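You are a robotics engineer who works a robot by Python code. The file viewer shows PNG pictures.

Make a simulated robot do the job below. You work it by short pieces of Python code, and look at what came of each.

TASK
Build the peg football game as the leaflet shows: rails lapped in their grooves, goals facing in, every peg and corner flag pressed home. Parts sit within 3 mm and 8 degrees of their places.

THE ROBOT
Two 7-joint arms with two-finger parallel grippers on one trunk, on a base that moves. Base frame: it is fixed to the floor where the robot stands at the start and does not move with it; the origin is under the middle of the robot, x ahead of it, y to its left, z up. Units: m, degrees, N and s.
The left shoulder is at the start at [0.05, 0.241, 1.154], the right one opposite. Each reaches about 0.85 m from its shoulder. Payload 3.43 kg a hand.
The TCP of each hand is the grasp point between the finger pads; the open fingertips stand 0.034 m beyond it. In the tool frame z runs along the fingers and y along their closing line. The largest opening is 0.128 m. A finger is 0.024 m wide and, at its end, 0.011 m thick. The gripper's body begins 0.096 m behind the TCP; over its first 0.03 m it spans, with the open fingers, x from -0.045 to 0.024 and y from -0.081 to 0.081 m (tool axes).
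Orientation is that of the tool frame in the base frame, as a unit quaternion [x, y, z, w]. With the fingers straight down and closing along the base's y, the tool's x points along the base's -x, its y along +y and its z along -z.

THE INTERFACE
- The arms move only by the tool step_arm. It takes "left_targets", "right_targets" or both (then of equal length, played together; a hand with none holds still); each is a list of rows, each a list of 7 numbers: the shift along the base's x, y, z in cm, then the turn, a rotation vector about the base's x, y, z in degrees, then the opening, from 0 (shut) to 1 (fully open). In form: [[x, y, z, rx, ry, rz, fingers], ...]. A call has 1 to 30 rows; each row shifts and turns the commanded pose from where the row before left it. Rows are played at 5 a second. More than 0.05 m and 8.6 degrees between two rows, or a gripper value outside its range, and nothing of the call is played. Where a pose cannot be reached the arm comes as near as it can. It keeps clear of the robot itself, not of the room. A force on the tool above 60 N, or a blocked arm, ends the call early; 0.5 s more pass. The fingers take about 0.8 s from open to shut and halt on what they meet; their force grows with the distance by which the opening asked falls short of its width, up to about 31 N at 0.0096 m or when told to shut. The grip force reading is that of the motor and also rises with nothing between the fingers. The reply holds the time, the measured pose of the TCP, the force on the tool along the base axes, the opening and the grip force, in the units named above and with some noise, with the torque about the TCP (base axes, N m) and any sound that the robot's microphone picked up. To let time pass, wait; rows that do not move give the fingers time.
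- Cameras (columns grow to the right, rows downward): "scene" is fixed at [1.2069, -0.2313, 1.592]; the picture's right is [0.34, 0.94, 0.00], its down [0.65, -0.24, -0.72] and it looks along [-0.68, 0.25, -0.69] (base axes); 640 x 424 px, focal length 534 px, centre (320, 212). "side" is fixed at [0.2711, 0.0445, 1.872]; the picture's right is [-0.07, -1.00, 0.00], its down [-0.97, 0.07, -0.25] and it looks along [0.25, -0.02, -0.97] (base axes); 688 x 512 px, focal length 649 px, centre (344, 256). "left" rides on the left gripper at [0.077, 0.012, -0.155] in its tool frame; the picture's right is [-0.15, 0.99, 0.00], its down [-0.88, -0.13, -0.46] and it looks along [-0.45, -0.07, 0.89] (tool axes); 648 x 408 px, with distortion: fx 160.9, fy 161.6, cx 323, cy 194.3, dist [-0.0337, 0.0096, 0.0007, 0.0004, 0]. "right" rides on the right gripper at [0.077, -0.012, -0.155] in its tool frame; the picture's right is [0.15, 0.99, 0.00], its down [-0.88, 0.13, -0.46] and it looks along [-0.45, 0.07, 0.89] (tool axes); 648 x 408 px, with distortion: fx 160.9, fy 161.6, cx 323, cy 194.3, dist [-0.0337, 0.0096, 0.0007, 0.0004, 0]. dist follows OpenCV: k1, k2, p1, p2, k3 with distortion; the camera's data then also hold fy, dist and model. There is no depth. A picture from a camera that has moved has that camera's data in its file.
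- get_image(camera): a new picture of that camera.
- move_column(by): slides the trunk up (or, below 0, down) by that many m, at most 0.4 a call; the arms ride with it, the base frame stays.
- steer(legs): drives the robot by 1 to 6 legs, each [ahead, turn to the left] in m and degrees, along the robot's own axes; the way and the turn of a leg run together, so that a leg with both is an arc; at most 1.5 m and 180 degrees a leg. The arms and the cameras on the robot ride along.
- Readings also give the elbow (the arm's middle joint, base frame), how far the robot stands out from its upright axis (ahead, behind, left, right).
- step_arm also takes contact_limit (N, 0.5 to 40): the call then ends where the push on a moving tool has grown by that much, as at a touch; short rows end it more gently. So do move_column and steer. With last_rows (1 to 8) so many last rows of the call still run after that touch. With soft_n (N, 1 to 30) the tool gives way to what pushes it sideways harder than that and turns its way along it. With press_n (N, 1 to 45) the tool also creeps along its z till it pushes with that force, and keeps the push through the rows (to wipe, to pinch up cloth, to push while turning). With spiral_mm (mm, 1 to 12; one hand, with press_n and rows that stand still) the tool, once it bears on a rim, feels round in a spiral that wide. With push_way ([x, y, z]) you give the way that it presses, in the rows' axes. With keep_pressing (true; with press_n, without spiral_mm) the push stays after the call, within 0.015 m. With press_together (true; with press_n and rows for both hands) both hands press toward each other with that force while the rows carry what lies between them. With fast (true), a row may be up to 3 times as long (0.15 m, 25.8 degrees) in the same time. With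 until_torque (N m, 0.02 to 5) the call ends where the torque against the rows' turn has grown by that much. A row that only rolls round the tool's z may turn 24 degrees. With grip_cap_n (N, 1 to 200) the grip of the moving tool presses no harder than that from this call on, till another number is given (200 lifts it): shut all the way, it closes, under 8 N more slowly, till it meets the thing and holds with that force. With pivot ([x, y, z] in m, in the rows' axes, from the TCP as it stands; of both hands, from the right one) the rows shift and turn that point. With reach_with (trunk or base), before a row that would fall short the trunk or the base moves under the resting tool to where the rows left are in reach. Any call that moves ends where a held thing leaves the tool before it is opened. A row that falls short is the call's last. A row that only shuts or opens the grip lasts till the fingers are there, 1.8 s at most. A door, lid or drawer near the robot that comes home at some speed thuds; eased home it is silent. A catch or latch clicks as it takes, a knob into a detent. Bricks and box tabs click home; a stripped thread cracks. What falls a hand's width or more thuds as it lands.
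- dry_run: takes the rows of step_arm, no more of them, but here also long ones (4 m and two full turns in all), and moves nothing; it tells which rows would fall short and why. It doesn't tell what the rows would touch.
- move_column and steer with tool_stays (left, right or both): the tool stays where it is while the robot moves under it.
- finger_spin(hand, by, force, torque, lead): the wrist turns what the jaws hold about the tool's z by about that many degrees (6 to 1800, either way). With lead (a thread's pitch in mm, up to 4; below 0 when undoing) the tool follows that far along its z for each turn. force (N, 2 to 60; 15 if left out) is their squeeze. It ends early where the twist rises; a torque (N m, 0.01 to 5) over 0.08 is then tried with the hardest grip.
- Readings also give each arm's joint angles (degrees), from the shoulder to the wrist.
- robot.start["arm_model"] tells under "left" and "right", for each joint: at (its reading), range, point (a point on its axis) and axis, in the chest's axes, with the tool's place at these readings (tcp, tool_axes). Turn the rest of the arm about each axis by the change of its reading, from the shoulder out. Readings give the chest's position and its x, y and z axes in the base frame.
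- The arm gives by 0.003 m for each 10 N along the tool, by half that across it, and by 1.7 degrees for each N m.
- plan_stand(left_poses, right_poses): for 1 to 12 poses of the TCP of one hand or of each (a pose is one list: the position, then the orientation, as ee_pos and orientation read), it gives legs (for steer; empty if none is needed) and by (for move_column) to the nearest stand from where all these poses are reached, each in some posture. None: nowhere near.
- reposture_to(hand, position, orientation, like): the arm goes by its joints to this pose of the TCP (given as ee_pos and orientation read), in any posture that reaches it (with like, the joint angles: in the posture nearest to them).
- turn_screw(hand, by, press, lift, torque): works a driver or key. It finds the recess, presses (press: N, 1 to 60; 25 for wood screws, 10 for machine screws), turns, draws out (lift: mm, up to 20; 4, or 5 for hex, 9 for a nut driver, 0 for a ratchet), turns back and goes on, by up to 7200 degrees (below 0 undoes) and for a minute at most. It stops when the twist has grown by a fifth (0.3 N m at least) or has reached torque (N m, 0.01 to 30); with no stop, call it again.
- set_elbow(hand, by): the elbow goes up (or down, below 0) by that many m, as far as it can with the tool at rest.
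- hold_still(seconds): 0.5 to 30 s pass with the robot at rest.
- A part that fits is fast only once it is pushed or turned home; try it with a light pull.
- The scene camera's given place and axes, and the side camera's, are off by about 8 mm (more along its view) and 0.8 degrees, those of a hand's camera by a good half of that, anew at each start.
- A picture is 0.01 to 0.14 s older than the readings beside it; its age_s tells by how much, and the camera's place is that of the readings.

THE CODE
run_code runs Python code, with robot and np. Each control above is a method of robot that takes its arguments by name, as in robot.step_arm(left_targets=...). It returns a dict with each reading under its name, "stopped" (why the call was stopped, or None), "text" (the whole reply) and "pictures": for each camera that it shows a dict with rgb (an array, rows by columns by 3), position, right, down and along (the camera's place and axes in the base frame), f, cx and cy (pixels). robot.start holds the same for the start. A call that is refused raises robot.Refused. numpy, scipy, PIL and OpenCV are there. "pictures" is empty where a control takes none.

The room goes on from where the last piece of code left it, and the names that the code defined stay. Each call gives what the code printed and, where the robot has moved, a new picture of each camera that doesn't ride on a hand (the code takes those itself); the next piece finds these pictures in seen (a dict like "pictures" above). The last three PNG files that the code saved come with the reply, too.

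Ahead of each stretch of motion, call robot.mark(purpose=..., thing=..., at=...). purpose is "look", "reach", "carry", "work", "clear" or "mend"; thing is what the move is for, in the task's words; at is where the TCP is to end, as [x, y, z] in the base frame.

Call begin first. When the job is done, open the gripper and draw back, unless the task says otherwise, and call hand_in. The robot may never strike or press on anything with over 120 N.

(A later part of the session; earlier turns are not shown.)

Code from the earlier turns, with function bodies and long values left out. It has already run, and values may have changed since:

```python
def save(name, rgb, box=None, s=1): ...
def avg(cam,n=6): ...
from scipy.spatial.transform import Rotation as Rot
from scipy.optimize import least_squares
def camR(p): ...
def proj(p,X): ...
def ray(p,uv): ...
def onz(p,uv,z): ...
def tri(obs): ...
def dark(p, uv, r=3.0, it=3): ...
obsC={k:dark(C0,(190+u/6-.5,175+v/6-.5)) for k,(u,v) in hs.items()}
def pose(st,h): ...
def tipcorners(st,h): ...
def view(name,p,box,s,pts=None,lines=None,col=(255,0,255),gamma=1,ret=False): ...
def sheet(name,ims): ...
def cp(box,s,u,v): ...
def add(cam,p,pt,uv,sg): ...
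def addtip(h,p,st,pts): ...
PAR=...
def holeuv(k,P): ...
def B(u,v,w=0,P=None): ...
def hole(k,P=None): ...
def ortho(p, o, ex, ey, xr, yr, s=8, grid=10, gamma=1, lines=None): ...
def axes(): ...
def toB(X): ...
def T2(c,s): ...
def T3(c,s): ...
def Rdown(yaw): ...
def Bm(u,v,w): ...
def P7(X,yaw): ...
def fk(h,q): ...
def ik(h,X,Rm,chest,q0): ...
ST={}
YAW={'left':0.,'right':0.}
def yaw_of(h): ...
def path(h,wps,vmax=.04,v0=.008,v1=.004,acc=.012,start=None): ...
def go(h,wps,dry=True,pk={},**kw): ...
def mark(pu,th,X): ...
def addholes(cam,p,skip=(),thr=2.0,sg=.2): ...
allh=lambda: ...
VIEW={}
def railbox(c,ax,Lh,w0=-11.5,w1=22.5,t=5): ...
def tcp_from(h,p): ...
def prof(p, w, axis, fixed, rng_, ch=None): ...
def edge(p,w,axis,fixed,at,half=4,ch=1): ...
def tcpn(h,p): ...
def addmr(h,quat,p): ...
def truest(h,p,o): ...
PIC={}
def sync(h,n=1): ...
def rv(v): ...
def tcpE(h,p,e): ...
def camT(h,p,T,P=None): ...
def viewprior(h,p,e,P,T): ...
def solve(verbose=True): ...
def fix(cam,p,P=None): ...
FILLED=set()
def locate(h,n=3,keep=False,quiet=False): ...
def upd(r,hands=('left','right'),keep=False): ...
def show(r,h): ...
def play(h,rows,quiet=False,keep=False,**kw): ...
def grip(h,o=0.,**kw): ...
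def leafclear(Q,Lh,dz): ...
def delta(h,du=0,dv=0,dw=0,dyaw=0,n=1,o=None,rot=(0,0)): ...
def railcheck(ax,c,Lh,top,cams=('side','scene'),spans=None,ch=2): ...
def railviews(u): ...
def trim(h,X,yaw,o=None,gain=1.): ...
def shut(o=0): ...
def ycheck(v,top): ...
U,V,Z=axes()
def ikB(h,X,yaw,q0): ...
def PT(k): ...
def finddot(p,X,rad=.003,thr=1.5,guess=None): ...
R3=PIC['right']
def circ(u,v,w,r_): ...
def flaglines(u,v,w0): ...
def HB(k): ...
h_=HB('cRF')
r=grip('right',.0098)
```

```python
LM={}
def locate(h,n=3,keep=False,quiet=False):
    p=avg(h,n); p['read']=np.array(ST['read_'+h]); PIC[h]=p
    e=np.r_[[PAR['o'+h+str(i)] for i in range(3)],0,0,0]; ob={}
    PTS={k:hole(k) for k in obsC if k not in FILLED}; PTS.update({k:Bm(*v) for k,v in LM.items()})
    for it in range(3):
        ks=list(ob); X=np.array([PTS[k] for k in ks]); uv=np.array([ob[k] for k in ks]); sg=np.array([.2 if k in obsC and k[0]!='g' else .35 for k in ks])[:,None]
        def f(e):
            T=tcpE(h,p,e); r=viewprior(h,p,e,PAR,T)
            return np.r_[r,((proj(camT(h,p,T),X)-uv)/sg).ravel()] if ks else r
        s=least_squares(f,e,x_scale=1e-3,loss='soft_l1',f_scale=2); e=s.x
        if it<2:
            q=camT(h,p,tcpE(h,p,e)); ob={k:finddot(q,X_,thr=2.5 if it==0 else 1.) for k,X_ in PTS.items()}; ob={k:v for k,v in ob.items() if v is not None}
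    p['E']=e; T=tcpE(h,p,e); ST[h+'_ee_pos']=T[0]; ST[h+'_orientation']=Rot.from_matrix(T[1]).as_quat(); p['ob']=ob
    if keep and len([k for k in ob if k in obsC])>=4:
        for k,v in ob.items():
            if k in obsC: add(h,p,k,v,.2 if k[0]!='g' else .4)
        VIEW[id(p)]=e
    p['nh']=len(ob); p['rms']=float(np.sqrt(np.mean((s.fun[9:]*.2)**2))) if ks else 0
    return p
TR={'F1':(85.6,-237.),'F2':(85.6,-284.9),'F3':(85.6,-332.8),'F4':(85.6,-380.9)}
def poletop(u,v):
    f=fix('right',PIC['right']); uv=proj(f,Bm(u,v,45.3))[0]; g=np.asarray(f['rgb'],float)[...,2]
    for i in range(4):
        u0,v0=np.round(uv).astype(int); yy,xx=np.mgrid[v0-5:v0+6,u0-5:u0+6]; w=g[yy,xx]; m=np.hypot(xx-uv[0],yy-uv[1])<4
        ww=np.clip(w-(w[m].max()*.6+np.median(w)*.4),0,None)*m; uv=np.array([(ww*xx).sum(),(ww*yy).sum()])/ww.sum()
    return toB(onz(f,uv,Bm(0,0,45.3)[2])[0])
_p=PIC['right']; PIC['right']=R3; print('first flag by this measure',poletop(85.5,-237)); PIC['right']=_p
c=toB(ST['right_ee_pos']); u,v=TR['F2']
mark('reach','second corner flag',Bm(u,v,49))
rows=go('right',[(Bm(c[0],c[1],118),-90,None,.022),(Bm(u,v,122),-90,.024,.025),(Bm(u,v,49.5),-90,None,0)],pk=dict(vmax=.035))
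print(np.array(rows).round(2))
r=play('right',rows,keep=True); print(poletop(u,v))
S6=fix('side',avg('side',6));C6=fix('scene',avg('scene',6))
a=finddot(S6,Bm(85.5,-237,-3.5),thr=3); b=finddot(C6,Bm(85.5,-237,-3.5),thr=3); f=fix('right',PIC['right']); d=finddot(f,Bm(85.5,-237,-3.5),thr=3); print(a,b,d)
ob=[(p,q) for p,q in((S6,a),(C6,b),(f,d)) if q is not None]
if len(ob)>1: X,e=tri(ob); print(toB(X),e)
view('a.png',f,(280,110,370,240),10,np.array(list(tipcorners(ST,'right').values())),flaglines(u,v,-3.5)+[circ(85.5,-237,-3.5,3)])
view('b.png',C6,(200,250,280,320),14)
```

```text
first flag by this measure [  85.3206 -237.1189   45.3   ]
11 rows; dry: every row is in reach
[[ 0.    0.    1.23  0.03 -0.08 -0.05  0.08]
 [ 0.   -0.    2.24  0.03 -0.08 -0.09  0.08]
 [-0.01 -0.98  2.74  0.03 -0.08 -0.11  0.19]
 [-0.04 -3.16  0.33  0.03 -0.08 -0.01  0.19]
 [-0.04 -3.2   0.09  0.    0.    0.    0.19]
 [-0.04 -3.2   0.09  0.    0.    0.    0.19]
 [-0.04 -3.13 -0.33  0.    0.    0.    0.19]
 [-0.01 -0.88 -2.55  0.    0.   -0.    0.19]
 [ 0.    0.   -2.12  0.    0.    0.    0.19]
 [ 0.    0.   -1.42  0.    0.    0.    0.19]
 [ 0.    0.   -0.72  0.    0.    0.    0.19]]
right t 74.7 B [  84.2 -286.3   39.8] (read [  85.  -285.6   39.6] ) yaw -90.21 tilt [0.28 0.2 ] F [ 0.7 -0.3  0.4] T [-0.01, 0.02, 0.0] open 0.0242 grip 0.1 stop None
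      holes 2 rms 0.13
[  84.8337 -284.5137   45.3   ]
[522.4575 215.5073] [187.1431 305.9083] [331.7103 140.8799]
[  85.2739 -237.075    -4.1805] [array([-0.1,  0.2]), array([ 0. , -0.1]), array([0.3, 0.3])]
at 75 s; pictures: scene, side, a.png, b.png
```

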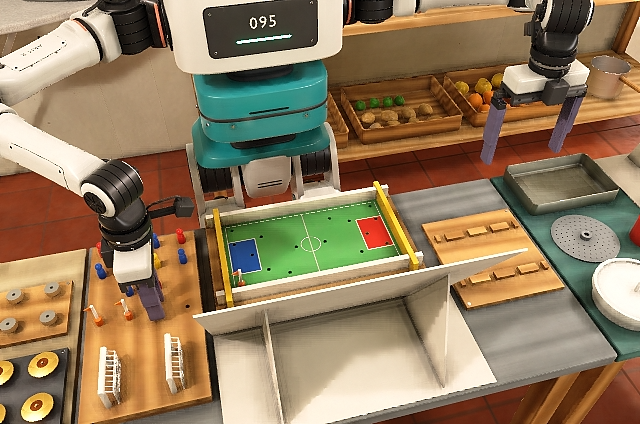

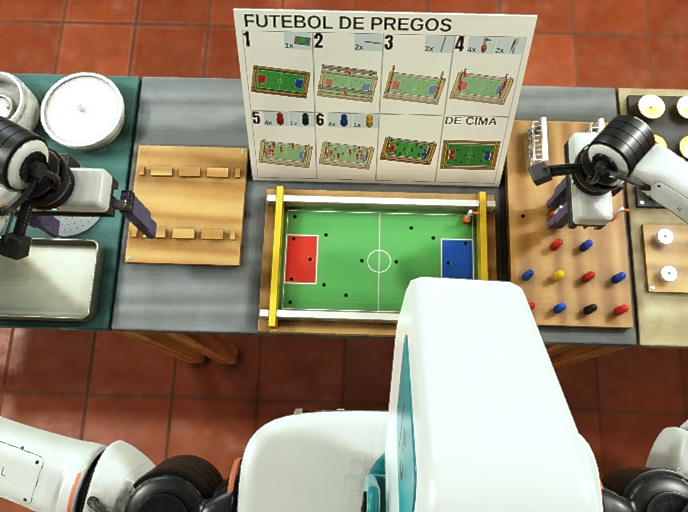

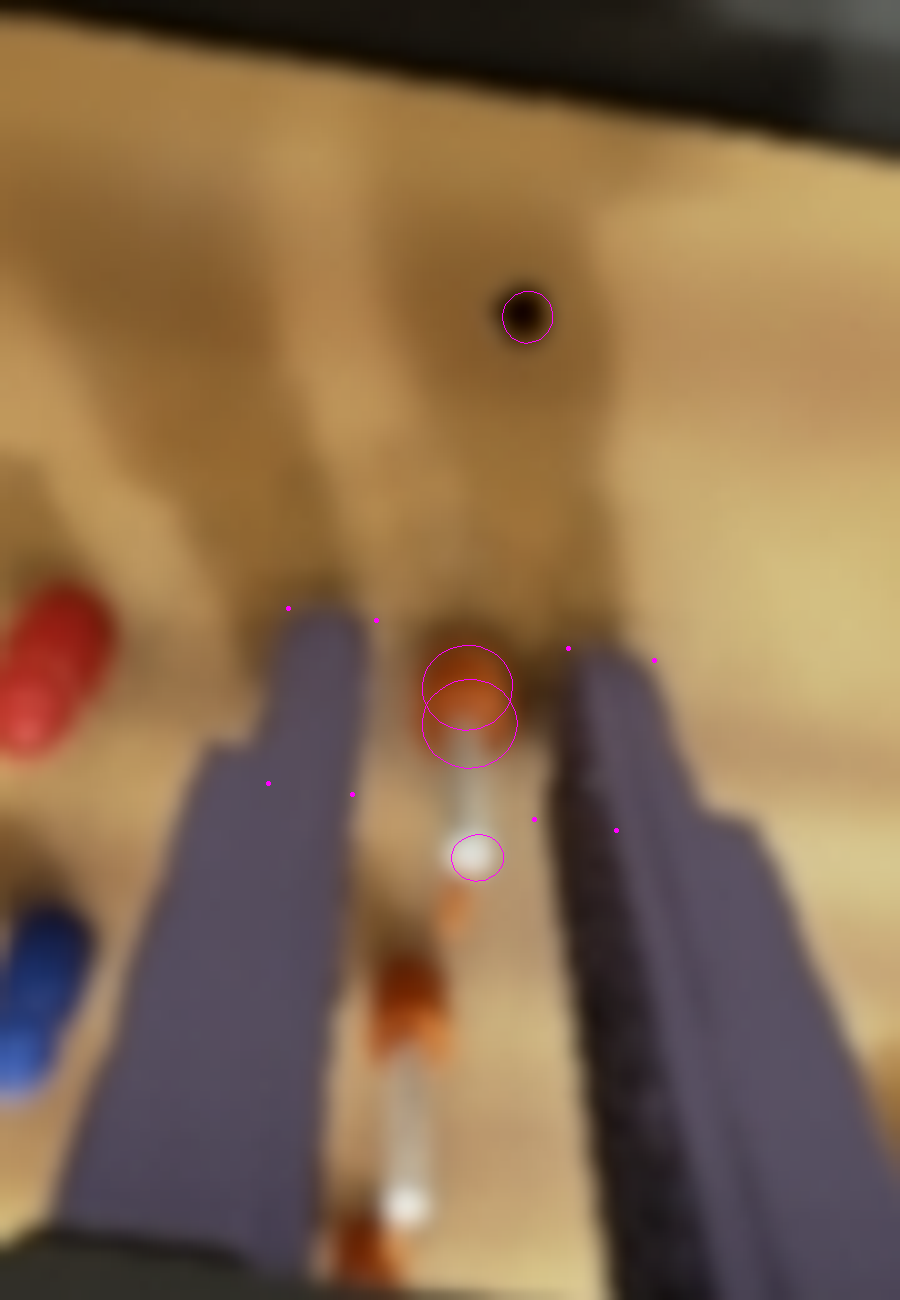

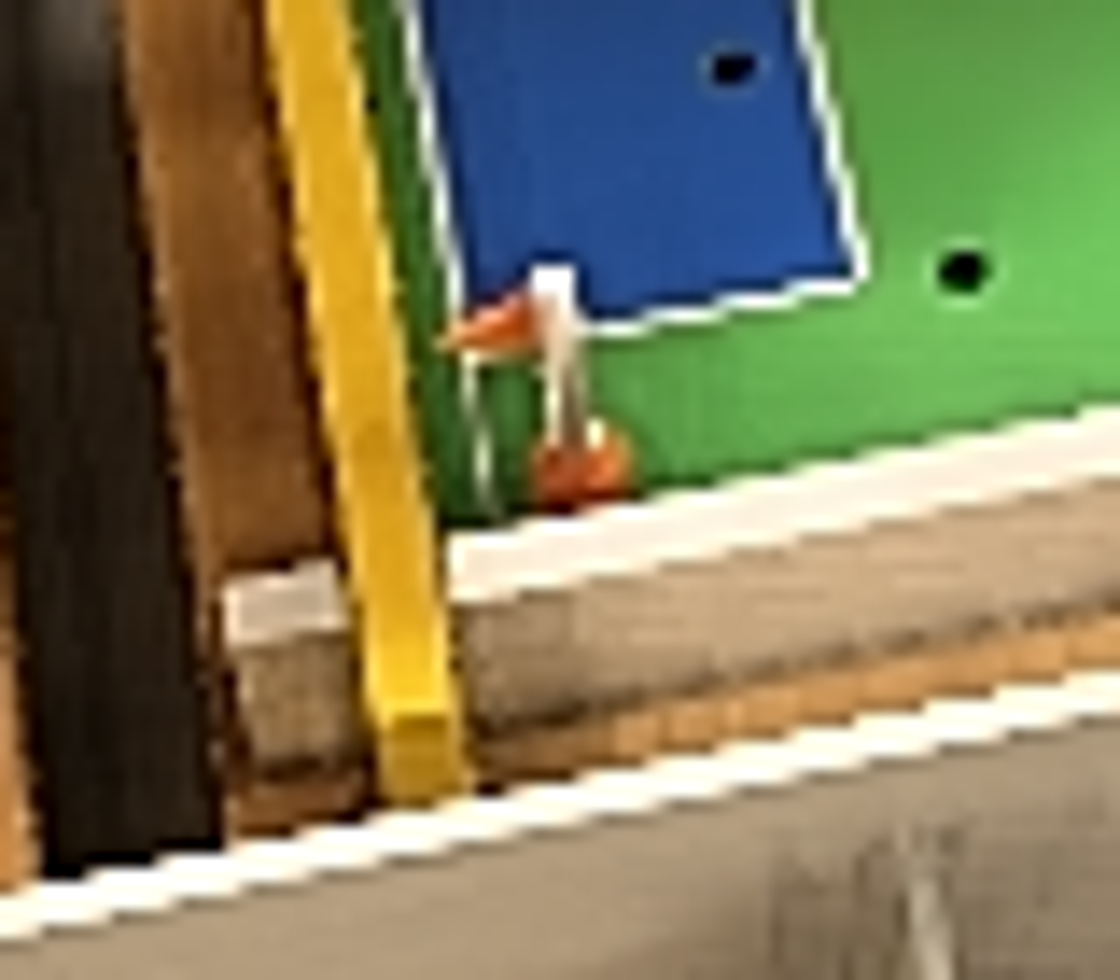

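```python
LM['tF1']=(85.4,-237.05,-4.)
p=locate('right'); print(toB(ST['right_ee_pos']),p['nh']); pt=poletop(u,v); print(pt)
r=play('right',trim('right',Bm(pt[0],pt[1],49.3),-90)+delta('right')+shut())
G=toB(ST['right_ee_pos'])
def tilt(h):
    Rm=pose(ST,h)[1]; U,V,Z=axes(); return np.array([Rm[:,2]@U,Rm[:,2]@V])
print(tilt('right'))
```

```text
[  84.4142 -286.425    40.0469] 3
[  85.0689 -284.7567   45.3   ]
right t 76.2 B [  86.3 -284.1   49.3] (read [  87.5 -284.6   49.7] ) yaw -89.65 tilt [-0.2  -0.11] F [ 0.3 -0.6  0.5] T [-0.03, 0.0, 0.02] open 0.0034 grip 30.4 stop None
      holes 1 rms 0.06
[-0.0035 -0.0019]
at 76 s; pictures: scene, side
```

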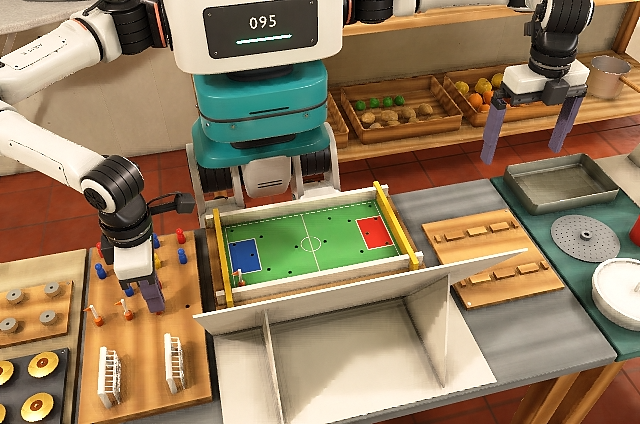

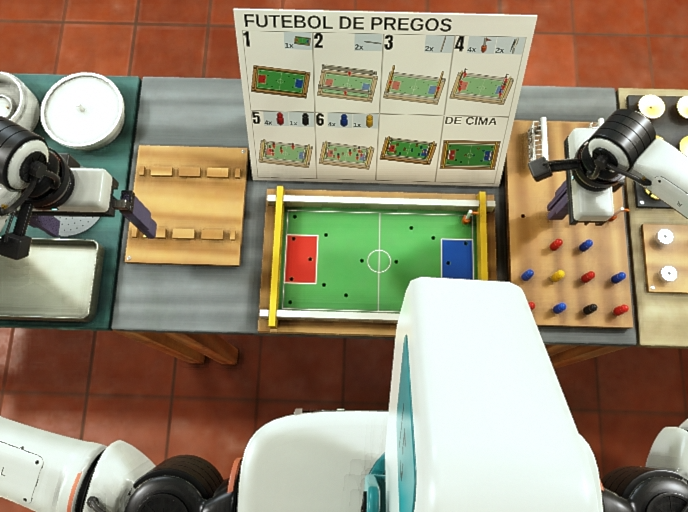

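```python
YBIAS=.00025
def inhand(u,v,w=-4.):
    p,Rm=pose(ST,'right'); loc=Rm.T@(Bm(u,v,w)-p); loc[1]=YBIAS; return loc
def pinat(loc): 
    p,Rm=pose(ST,'right'); return toB(p+Rm@loc)
def tcpfor(loc,u,v,w,yaw=-90): return Bm(u,v,w)-Rdown(yaw+np.degrees(PAR['byaw']))@loc
def carry(loc,k,what,H,hov=15,yaw=-90,tgt=None):
    h_=HB(k) if tgt is None else tgt; c=toB(ST['right_ee_pos']); T=toB(tcpfor(loc,h_[0],h_[1],hov,yaw)); y0=yaw_of('right')-np.degrees(PAR['byaw'])
    mark('carry',what,tcpfor(loc,h_[0],h_[1],0,yaw))
    wps=[(Bm(c[0],c[1],H),round(y0/90)*90,None,.025),(Bm(T[0],T[1],H),yaw,None,.022),(Bm(*T),yaw,None,0)]
    rows,Q=path('right',wps,vmax=.04,v1=.003,acc=.011); t=robot.dry_run(right_targets=rows[:30])['text']; assert t.startswith('every'),t
    r=play('right',rows,keep=True); print('pin',pinat(loc).round(2),'hole',h_.round(2)); return r
loc=inhand(85.4,-284.85); print(loc)
r=carry(loc,'cRN','second corner flag',116)
def pinview(loc,k):
    c=pinat(loc); c_=fix('scene',avg('scene',4)); h_=HB(k)
    sheet('a.png',[ortho(c_,Bm(c[0],0,0),-V,Z,(-h_[1]-25,-h_[1]+25),(-15,45),s=12,lines=[[(-c[1],-15),(-c[1],45)]]),view('',fix('right',PIC['right']),(290,150,360,220),10,allh(),[circ(c[0],c[1],c[2],6)],ret=1)])
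pinview(loc,'cRN')
```

```text
[-0.0007  0.0003  0.0533]
right t 79.0 B [ -72.  -140.6   69.2] (read [ -72.2 -139.5   69.7] ) yaw -90.22 tilt [ 0.03 -0.03] F [-0.1 -0.2  0.2] T [0.0, 0.02, -0.04] open 0.0034 grip 30.8 stop None
      holes 9 rms 0.08
pin [ -71.69 -141.32   15.85] hole [ -72.06 -141.01    0.  ]
at 79 s; pictures: scene, side, a.png
```

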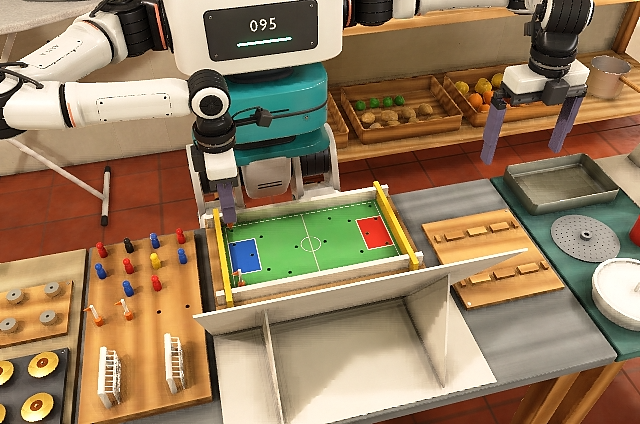

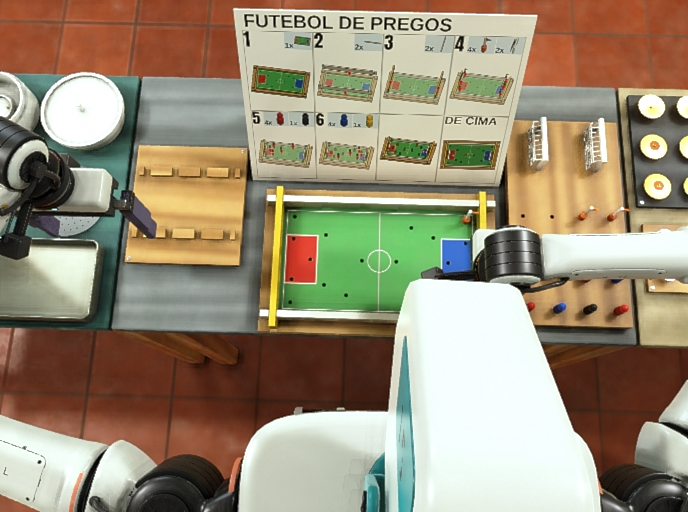

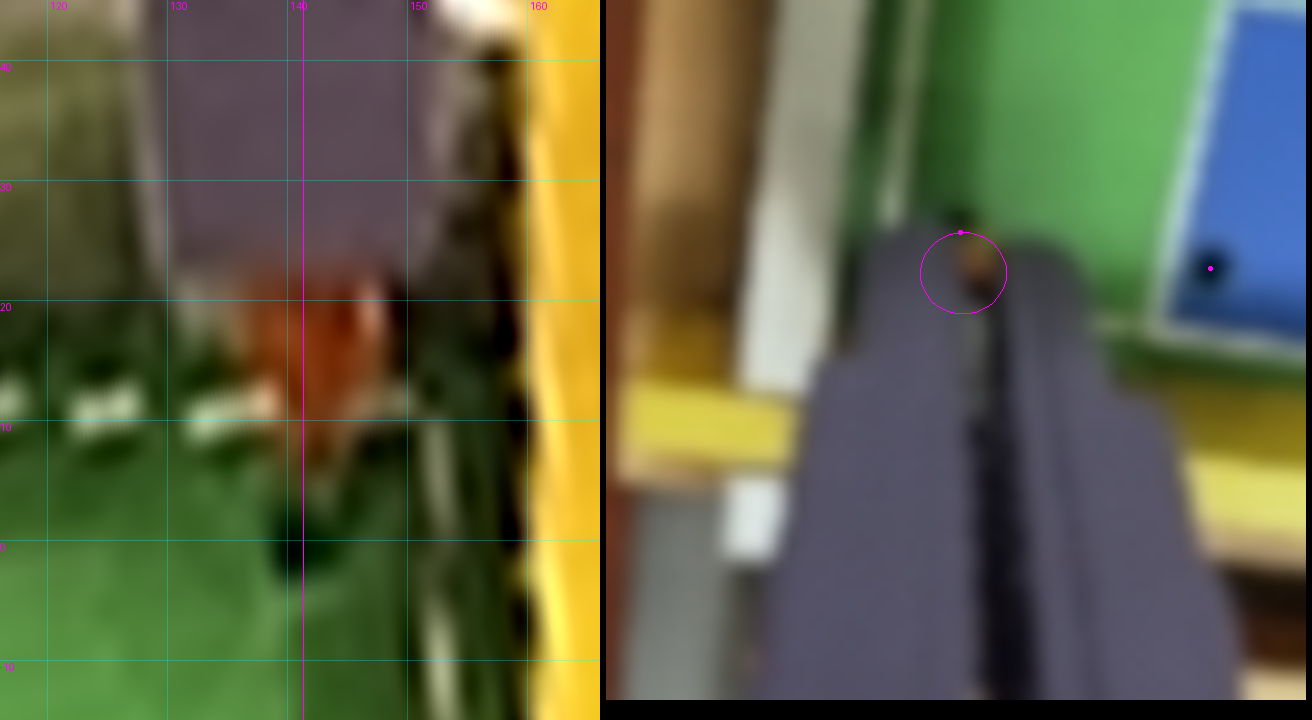

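```python
def heard(r): return [l for l in r['text'].split('\n') if l.startswith('heard')]
def insert(loc,k,what,extra=(0,0),tgt=None,lim=5,force=20,yaw=-90):
    h_=HB(k) if tgt is None else tgt; c=pinat(loc); mark('work',what,tcpfor(loc,h_[0],h_[1],0,yaw))
    r=play('right',delta('right',h_[0]-c[0]+extra[0],h_[1]-c[1]+extra[1],-2)+delta('right',0,0,-(c[2]-2+2.5),n=5),contact_limit=lim,quiet=True)
    c=pinat(loc); print('pin',c.round(2),heard(r))
    if c[2]>6.5: print('NOT IN'); return False
    r=play('right',delta('right',0,0,-1)+delta('right',n=3),press_n=force); c=pinat(loc); print('pin',c.round(2),'hole',h_.round(2))
    return c[2]<1.2
ok=insert(loc,'cRN','second corner flag',extra=(0,.25)); print(ok)
```

```text
right t 80.6 B [ -72.3 -140.1   58.1] (read [ -71.7 -140.5   58.4] ) yaw -90.17 tilt [-0.01  0.01] F [ 1.5  0.4 -3.1] T [0.02, -0.04, 0.04] open 0.0034 grip 31.2 stop stopped in row 5 (right hand): the force on the tool changed by as much as was asked; the commanded pose now lies on the row's line, as far along as the tool got
   > stopped in row 5 (right hand): the force on the tool changed by as much as was asked; the commanded pose now lies on the row's line, as far along as the tool got
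      holes 8 rms 0.07
pin [ -72.01 -140.78    4.81] []
right t 81.8 B [ -72.3 -139.9   52.7] (read [ -71.5 -140.2   52.6] ) yaw -90.19 tilt [ 0.11 -0.07] F [-1.1 -2.4 18.5] T [-0.14, 0.14, 0.01] open 0.0034 grip 30.5 stop None
   > heard: snap
      holes 8 rms 0.09
pin [ -71.99 -140.7    -0.6 ] hole [ -72.06 -141.01    0.  ]
True
at 82 s; pictures: scene, side
```

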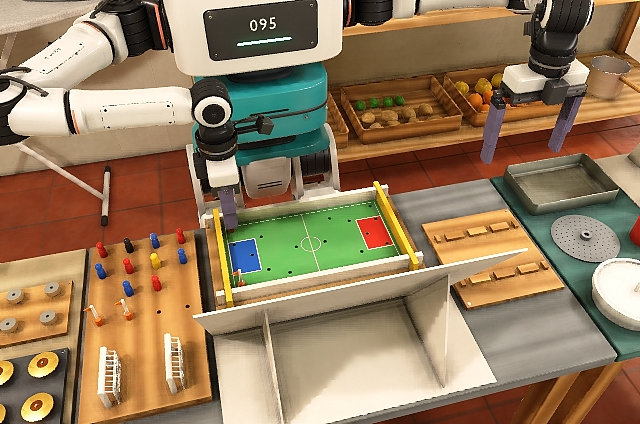

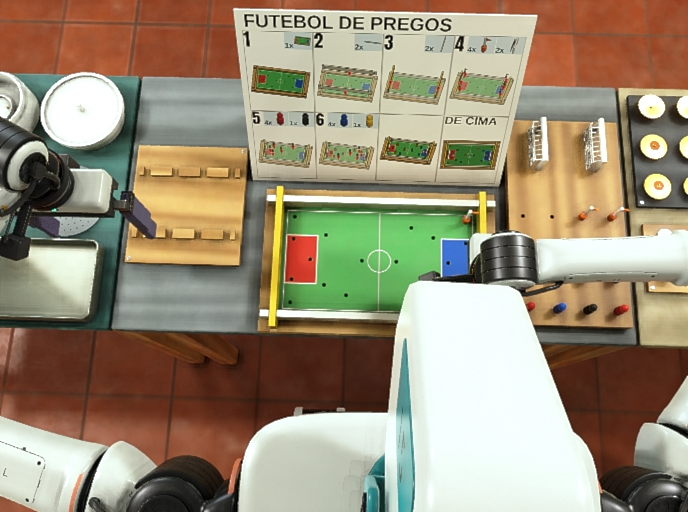

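```python
FILLED.add('cRN'); LM['tF2']=(85.4,-284.9,-4.)
def leave_reach(prev,what,u,v,wg,H,o_rel,o_next,comp=9.5,yaw=-90,above=4,mid=None):
    c=toB(ST['right_ee_pos']); mark('clear',prev,Bm(c[0],c[1],H))
    r=grip('right',o_rel); c=toB(ST['right_ee_pos']); y0=round((yaw_of('right')-np.degrees(PAR['byaw']))/90)*90
    mark('reach',what,Bm(u,v,wg))
    wps=[(Bm(c[0],c[1],H),y0,None,.022)]+(mid or [])+[(Bm(u,v,H),yaw,o_next,.025),(Bm(u,v,wg+above),yaw,None,0)]
    rows,Q=path('right',wps,vmax=.04,v1=.004,acc=.012,start=Bm(c[0],c[1],c[2]-comp)); t=robot.dry_run(right_targets=rows[:30])['text']; assert t.startswith('every'),t
    return play('right',rows,keep=True)
u,v=TR['F3']
r=leave_reach('second corner flag','third corner flag',u,v,49.3,112,.0098,.024); pt=poletop(u,v); print(pt)
view('a.png',fix('right',PIC['right']),(280,110,370,240),8,np.array(list(tipcorners(ST,'right').values())),flaglines(u,v,-4)+[circ(*x,3) for x in LM.values()])
```

```text
right t 82.9 B [ -71.8 -140.1   52.4] (read [ -71.1 -140.3   52.2] ) yaw -90.12 tilt [ 0.26 -0.09] F [ 0.5  0.1 -0.2] T [-0.01, -0.02, 0.01] open 0.0091 grip 0.0 stop None
      holes 8 rms 0.08
right t 85.6 B [  85.8 -332.9   55.4] (read [  86.5 -332.    55.3] ) yaw -90.18 tilt [-0.2  -0.01] F [ 0.2  0.  -0.2] T [0.01, -0.02, -0.01] open 0.0242 grip 0.0 stop None
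      holes 2 rms 0.1
[  85.0964 -332.3363   45.3   ]
at 86 s; pictures: scene, side, a.png
```

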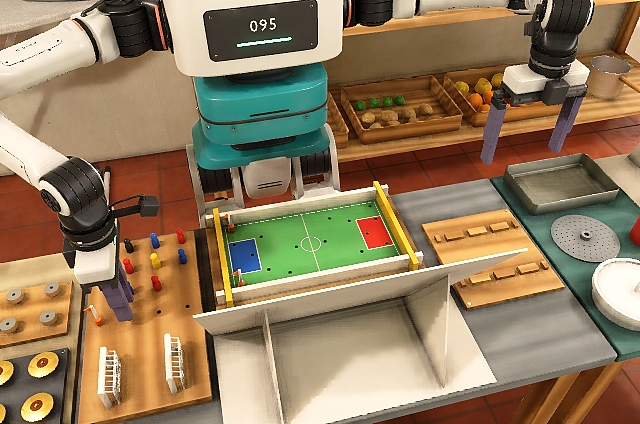

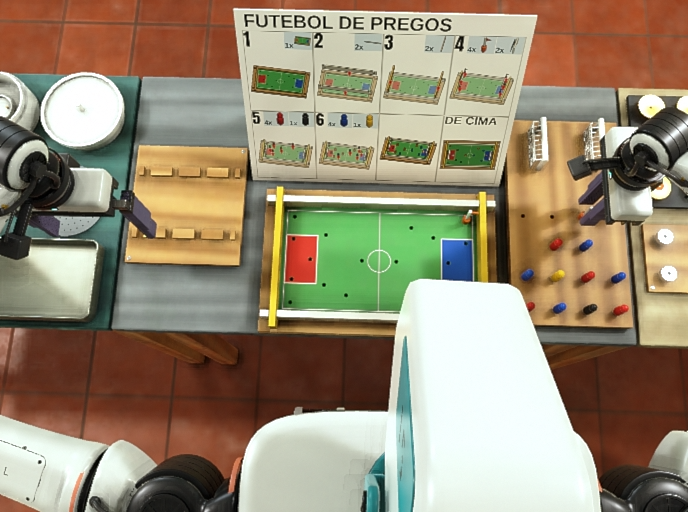

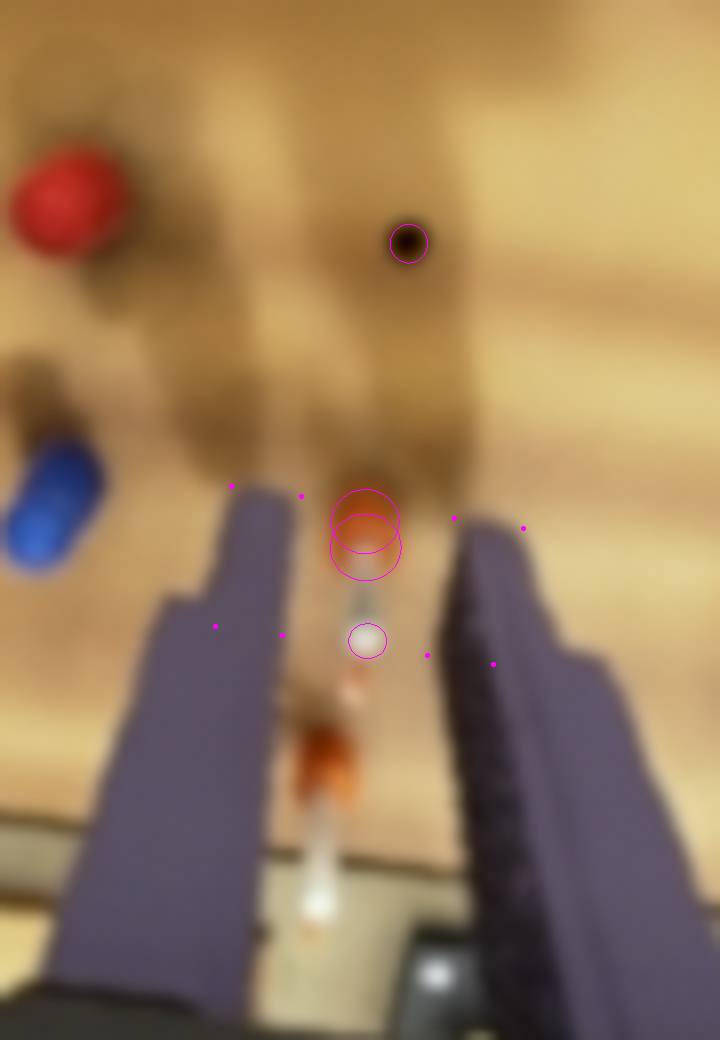

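```python
def take(u,v,wg,yaw=-90,o=0,minopen=.002):
    r=play('right',trim('right',Bm(u-YBIAS*1e3,v,wg),yaw)+delta('right')+shut(o)); assert ST['right_opening']>minopen
    return r
r=take(85.3,-332.6,49.3); loc=inhand(85.3,-332.7); print(loc)
r=carry(loc,'cLF','third corner flag',128); pinview(loc,'cLF'); print(r['right_joint angles'])
```

```text
right t 87.1 B [  84.9 -333.    49.3] (read [  85.6 -333.8   49.2] ) yaw -90.02 tilt [-0.05  0.48] F [-0.   0.4  0.1] T [0.0, 0.01, 0.01] open 0.0035 grip 31.0 stop None
      holes 2 rms 0.09
[-0.0001  0.0003  0.0533]
Traceback (most recent call last):
  File "code61", line 6, in <module>
    r=carry(loc,'cLF','third corner flag',128); pinview(loc,'cLF'); print(r['right_joint angles'])
  File "code58", line 12, in carry
    rows,Q=path('right',wps,vmax=.04,v1=.003,acc=.011); t=robot.dry_run(right_targets=rows[:30])['text']; assert t.startswith('every'),t
                                                                                                                 ~~~~~~~~~~~~^^^^^^^^^
AssertionError: right hand would fall short: row 16 (row 16: the arm would meet the robot's body; short by 0.023 m and 0.0 degrees; no clear posture reaches the last pose from here; it does with the base 0.1 m ahead and 0.0 to the left; it does with the tool turned by [15.0, -2.0, 0.0] degrees about the base axes; with reach_with the robot looks for a place from which the rows are in reach)
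at 87 s; pictures: scene, side
```

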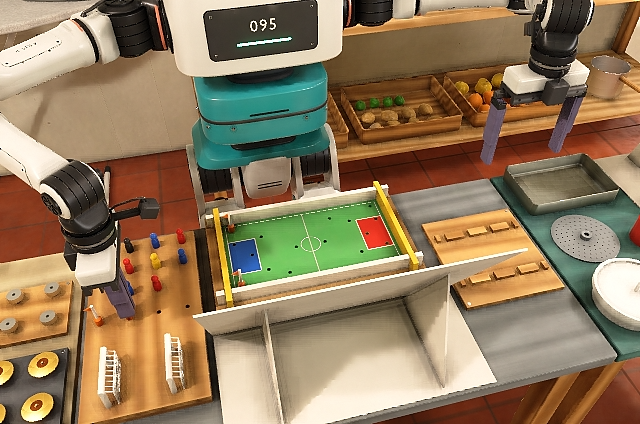

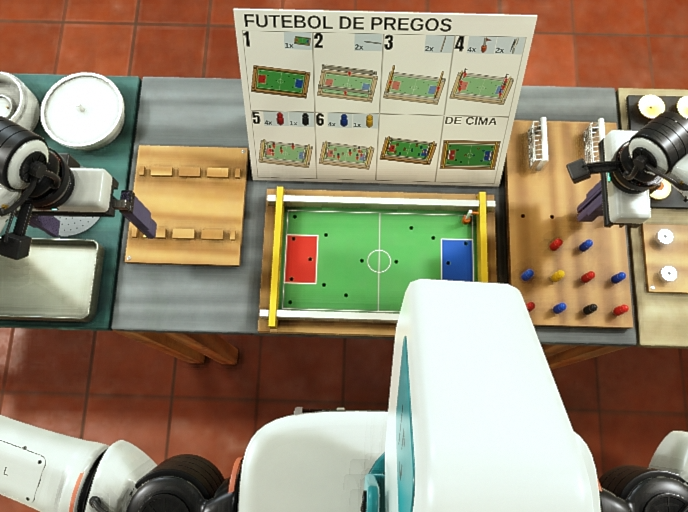

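```python
YB=np.degrees(PAR['byaw']); O=np.array([ST['chest position'][0],ST['chest position'][1],0]); print(O,ST['robot x, y, heading'])
def dry_virtual(seq,turn=0,fwd=0,dz=0):
    Rt=Rot.from_euler('z',-turn,degrees=True).as_matrix(); hd=np.radians(-5+turn/2); sh=np.array([fwd*np.cos(hd),fwd*np.sin(hd),dz])
    p,Rm=pose(ST,'right'); y=yaw_of('right'); rows=[[0,0,7,0,0,0,0]]; p=p+[0,0,.07]
    for u,v,w,yw in seq:
        X=O+Rt@(Bm(u,v,w)-O-sh); yn=yw+YB-turn
        rows.append([*map(float,(X-p)*100),0,0,float(yn-y),0]); p=X;y=yn
    return robot.dry_run(right_targets=rows)['text']
A=[(72,141,128,-90),(72,141,50,-90),(72,141,128,-90),(-72,141,128,-90),(-72,141,50,-90),(-72,141,120,-90),(0,141,120,-90),(0,141,50,-90),(0,141,120,-90)]
Bq=[(205,-265,120,-90),(205,-265,48,-90),(205,-359,120,-90),(205,-359,48,-90),(-70,-381,110,-90),(-70,-381,36,-90),(-70,-237,110,-90),(-70,-237,36,-90),(-70,-237,110,-90),(0,-141,110,-90),(0,-141,45,-90)]
for turn,fwd in((0,0),(8,0),(12,0),(16,0),(20,0),(16,-.03),(20,-.03)):
    print(turn,fwd,'A:',dry_virtual(A,turn,fwd)[:170]); print('     B:',dry_virtual(Bq,turn,fwd)[:170])
rp=[P7(Bm(u,v,w),YB+y) for u,v,w,y in[A[0],A[1],A[3],A[4],Bq[1],Bq[3],Bq[5],Bq[7],Bq[6]]]
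print(robot.plan_stand(right_poses=rp)['text'])
```

```text
[ 0.1433 -0.0057  0.    ] [0.1432, -0.004, -5.0]
0 0 A: right hand would fall short: row 2, 3, 4 (row 2: the arm would meet the robot's body; short by 0.019 m and 0.0 degrees; another posture of the arm reaches the last pose; 
     B: every row is in reach
8 0 A: every row is in reach
     B: every row is in reach
12 0 A: every row is in reach
     B: right hand would fall short: row 8, 9, 10 (row 8: joint 4 at its end (1 is at the shoulder); short by 0.051 m and 0.0 degrees; another posture of the arm reaches the last
16 0 A: every row is in reach
     B: right hand would fall short: row 8, 9, 10 (row 8: joint 4 at its end (1 is at the shoulder); short by 0.112 m and 0.0 degrees; another posture of the arm reaches the last
20 0 A: every row is in reach
     B: right hand would fall short: row 8, 9, 10, 11 (row 8: joint 4 at its end (1 is at the shoulder); short by 0.131 m and 0.0 degrees; another posture of the arm reaches the 
16 -0.03 A: every row is in reach
     B: every row is in reach
20 -0.03 A: every row is in reach
     B: right hand would fall short: row 8, 9, 10 (row 8: joint 4 at its end (1 is at the shoulder); short by 0.051 m and 0.0 degrees; another posture of the arm reaches the last
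legs: [[0.0, 63.4], [0.1677, 0.0], [0.0, -63.4]]
by: 0.0
at 87 s; pictures: scene, side
```

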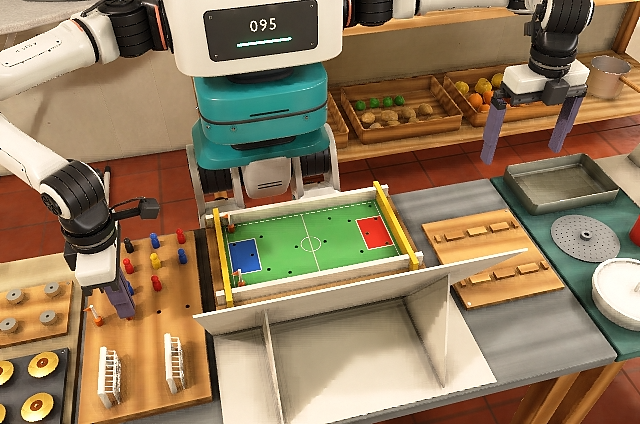

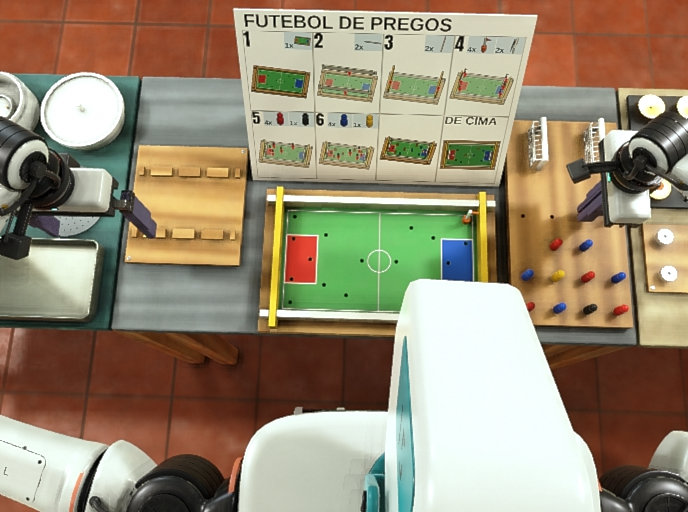

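```python
Cq=[(205,-359,125,-270),(205,-359,48,-270),(205,-359,125,-270),(0,-141,125,-90),(0,-141,48,-90)]
for turn,fwd in((4,0),(6,-.02),(8,-.03),(10,-.02),(12,-.02),(14,-.02),(12,-.01),(12,-.035)):
    print(turn,fwd,[dry_virtual(s,turn,fwd)[:48] for s in(A,Bq,Cq)])
```

```text
4 0 ['every row is in reach', 'every row is in reach', 'every row is in reach']
6 -0.02 ['every row is in reach', 'every row is in reach', 'every row is in reach']
8 -0.03 ['every row is in reach', 'every row is in reach', 'every row is in reach']
10 -0.02 ['every row is in reach', 'every row is in reach', 'every row is in reach']
12 -0.02 ['every row is in reach', 'every row is in reach', 'every row is in reach']
14 -0.02 ['every row is in reach', 'every row is in reach', 'every row is in reach']
12 -0.01 ['every row is in reach', 'every row is in reach', 'every row is in reach']
12 -0.035 ['every row is in reach', 'every row is in reach', 'every row is in reach']
at 87 s; pictures: scene, side
```

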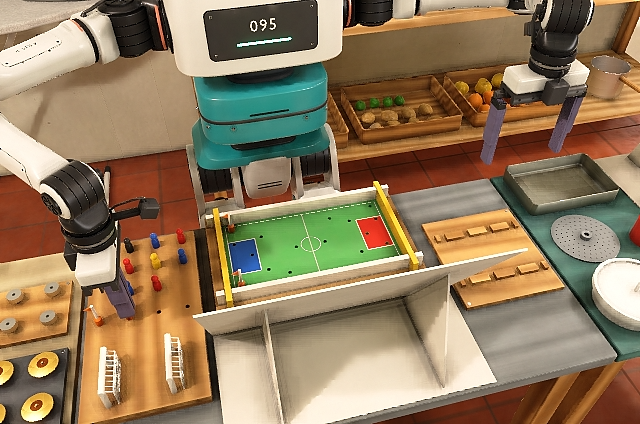

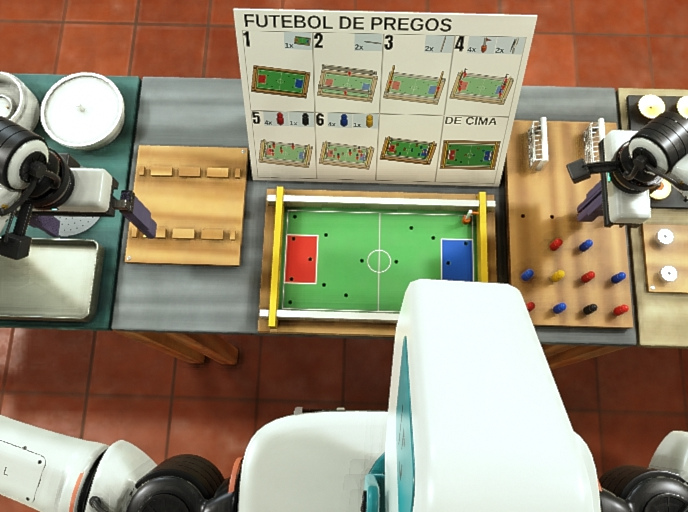

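```python
h_=HB('cLF'); mark('carry','third corner flag',tcpfor(loc,h_[0],h_[1],0)); c=toB(ST['right_ee_pos'])
rows,Q=path('right',[(Bm(c[0],c[1],128),-90,None,.025),(Bm(78,-80,128),-90,None,0)],v1=.012)
r=play('right',rows,quiet=True)
r=robot.steer(legs=[[-0.015,9]]); YAW['right']+=9; YAW['left']+=9; upd(r); show(r,'right'); print(r['robot x, y, heading'])
T=toB(tcpfor(loc,h_[0],h_[1],15))
rows,Q=path('right',[(Bm(T[0],T[1],118),-90,None,.025),(Bm(*T),-90,None,0)],v1=.003,acc=.011); t=robot.dry_run(right_targets=rows)['text']; assert t.startswith('every'),t
r=play('right',rows,keep=True); print('pin',pinat(loc).round(2),'hole',h_.round(2),r['right_joint angles']); pinview(loc,'cLF')
```

```text
right t 90.9 B [ 66.7  -6.3 128.5] (read [ 67.6  -5.6 128.1] ) yaw -80.43 tilt [ 0.3  -0.25] F [ 0.5 -0.1  0.1] T [-0.02, 0.0, -0.03] open 0.0035 grip 31.0 stop None
      holes 15 rms 0.12
[0.1276, -0.0071, 4.3]
right t 93.0 B [ 71.6 141.8  68.6] (read [ 73.2 142.1  67.9] ) yaw -89.75 tilt [-0.04  0.04] F [-0.2 -0.3  0.4] T [0.02, -0.01, -0.01] open 0.0035 grip 30.8 stop None
      holes 8 rms 0.06
pin [ 71.8  141.72  15.33] hole [ 72.06 141.01   0.  ] [90.9, -7.9, -93.6, 56.2, -87.0, 87.4, -15.9]
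at 93 s; pictures: scene, side, a.png
```

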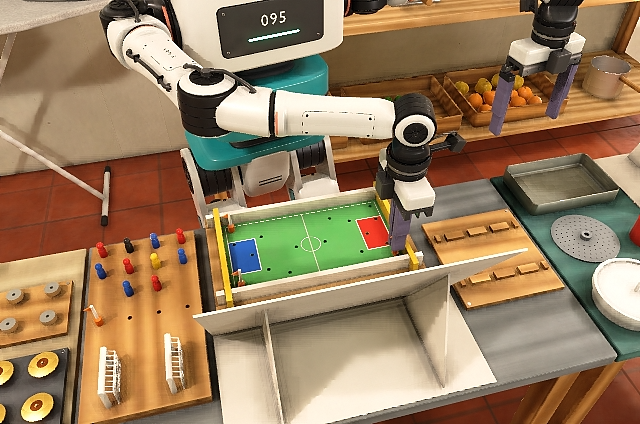

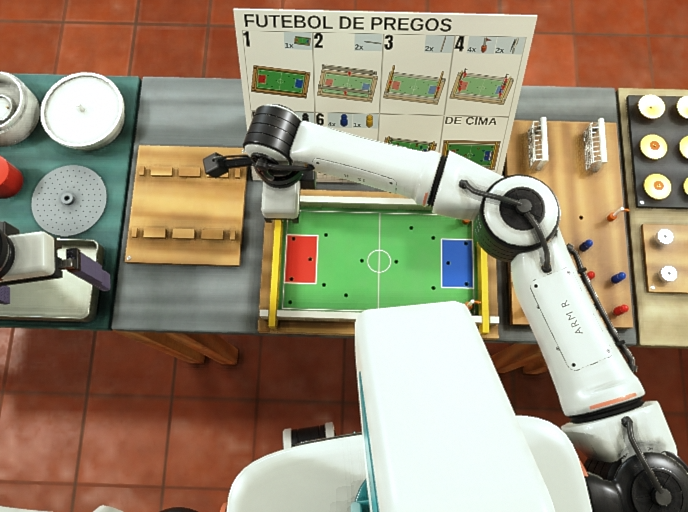

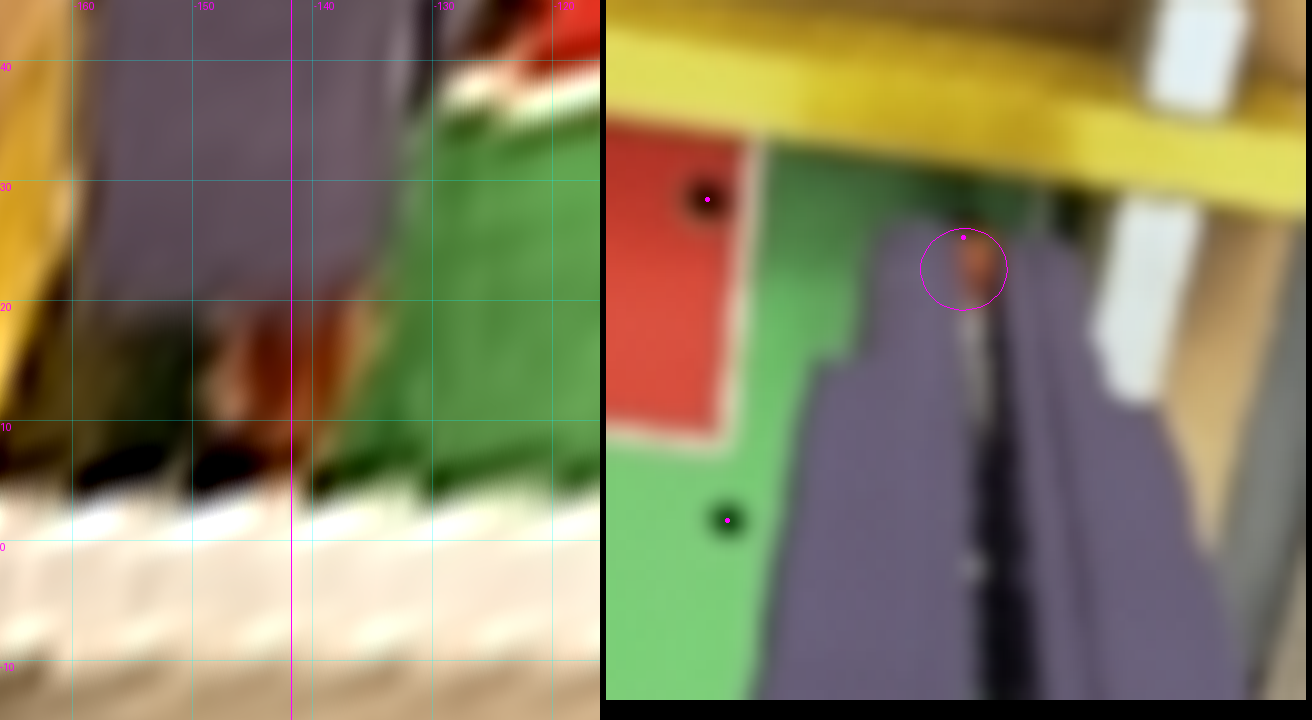

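```python
ok=insert(loc,'cLF','third corner flag'); print(ok)
if ok:
    FILLED.add('cLF'); LM['tF3']=(85.4,-332.8,-4.); u,v=TR['F4']
    r=leave_reach('third corner flag','fourth corner flag',u,v,49.3,110,.0098,.024,comp=8.5,above=3); pt=poletop(u,v); print(pt)
    view('a.png',fix('right',PIC['right']),(280,110,370,240),8,np.array(list(tipcorners(ST,'right').values())),flaglines(u,v,-4)+[circ(*x,3) for x in LM.values()])
```

```text
right t 94.7 B [ 71.9 141.5  57.6] (read [ 72.3 141.9  56.8] ) yaw -89.74 tilt [-0.15  0.07] F [-0.1  0.2 -3.5] T [0.04, 0.0, -0.05] open 0.0035 grip 31.8 stop stopped in row 6 (right hand): the force on the tool changed by as much as was asked; the commanded pose now lies on the row's line, as far along as the tool got
   > stopped in row 6 (right hand): the force on the tool changed by as much as was asked; the commanded pose now lies on the row's line, as far along as the tool got
      holes 7 rms 0.06
pin [ 72.05 141.42   4.32] []
right t 95.8 B [ 71.7 141.2  52.8] (read [ 70.6 141.8  52.7] ) yaw -89.74 tilt [0.11 0.35] F [-0.3  0.4 16.4] T [-0.02, 0.01, -0.04] open 0.0035 grip 31.2 stop None
   > heard: snap
      holes 7 rms 0.08
pin [ 72.05 141.37  -0.44] hole [ 72.06 141.01   0.  ]
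True
right t 97.4 B [ 72.1 140.9  52.8] (read [ 71.  141.5  52.7] ) yaw -89.75 tilt [-0.17  0.4 ] F [0.9 0.6 0.3] T [0.01, -0.01, 0.01] open 0.0088 grip 0.0 stop None
      holes 6 rms 0.08
right t 101.7 B [  85.  -382.    50.1] (read [  85.6 -381.9   50.2] ) yaw -90.2 tilt [ 0.21 -0.49] F [-0.   1.2  1.1] T [0.0, 0.0, 0.03] open 0.0239 grip 0.0 stop None
      holes 3 rms 0.08
[  85.198  -379.9165   45.3   ]
at 102 s; pictures: scene, side, a.png
```

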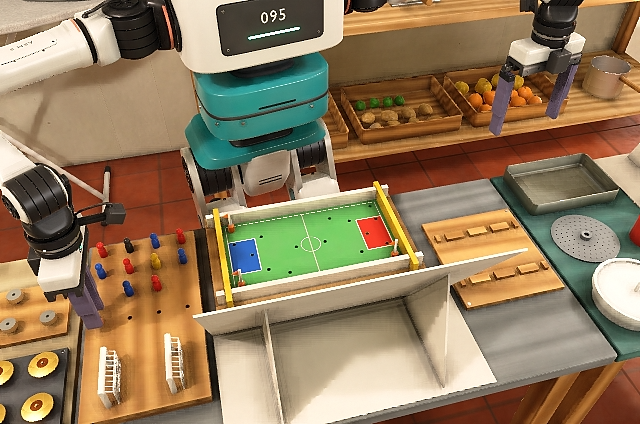

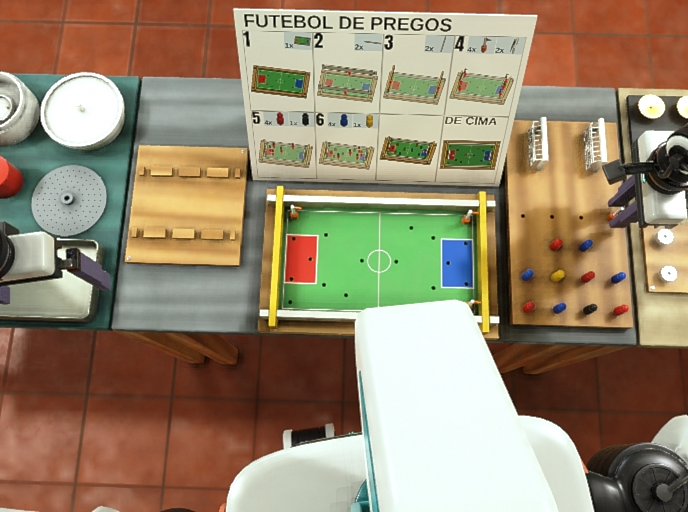

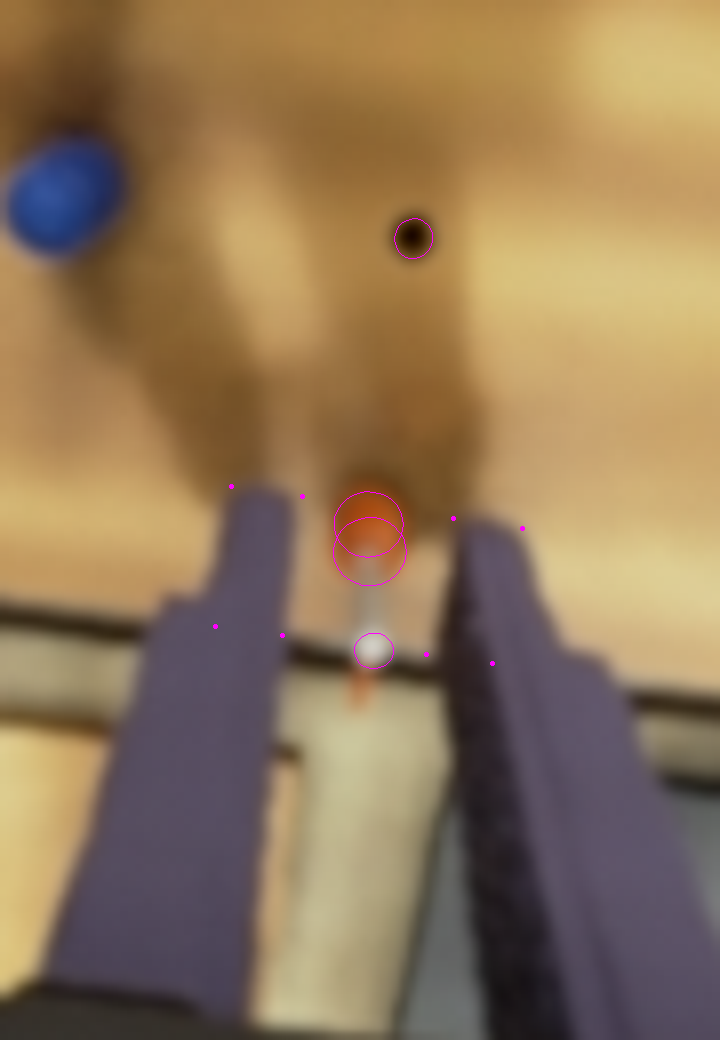

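```python
r=take(85.3,-380.7,49.3); loc=inhand(85.3,-380.6); print(loc)
r=carry(loc,'cLN','fourth corner flag',114); pinview(loc,'cLN')
```

```text
right t 103.0 B [  85.6 -380.3   50.3] (read [  87.  -380.4   50. ] ) yaw -90.17 tilt [-0.22  0.09] F [-0.9 -0.1 -0.3] T [-0.03, 0.01, 0.04] open 0.0036 grip 30.4 stop None
      holes 3 rms 0.08
[-0.0004  0.0003  0.0543]
right t 107.4 B [-73.3 143.2  68.7] (read [-73.2 142.8  68. ] ) yaw -89.9 tilt [ 0.22 -0.05] F [ 0.1 -0.4 -0.6] T [0.0, 0.0, 0.0] open 0.0036 grip 30.5 stop None
      holes 4 rms 0.05
pin [-72.86 142.74  14.35] hole [-72.06 141.01   0.  ]
at 107 s; pictures: scene, side, a.png
```

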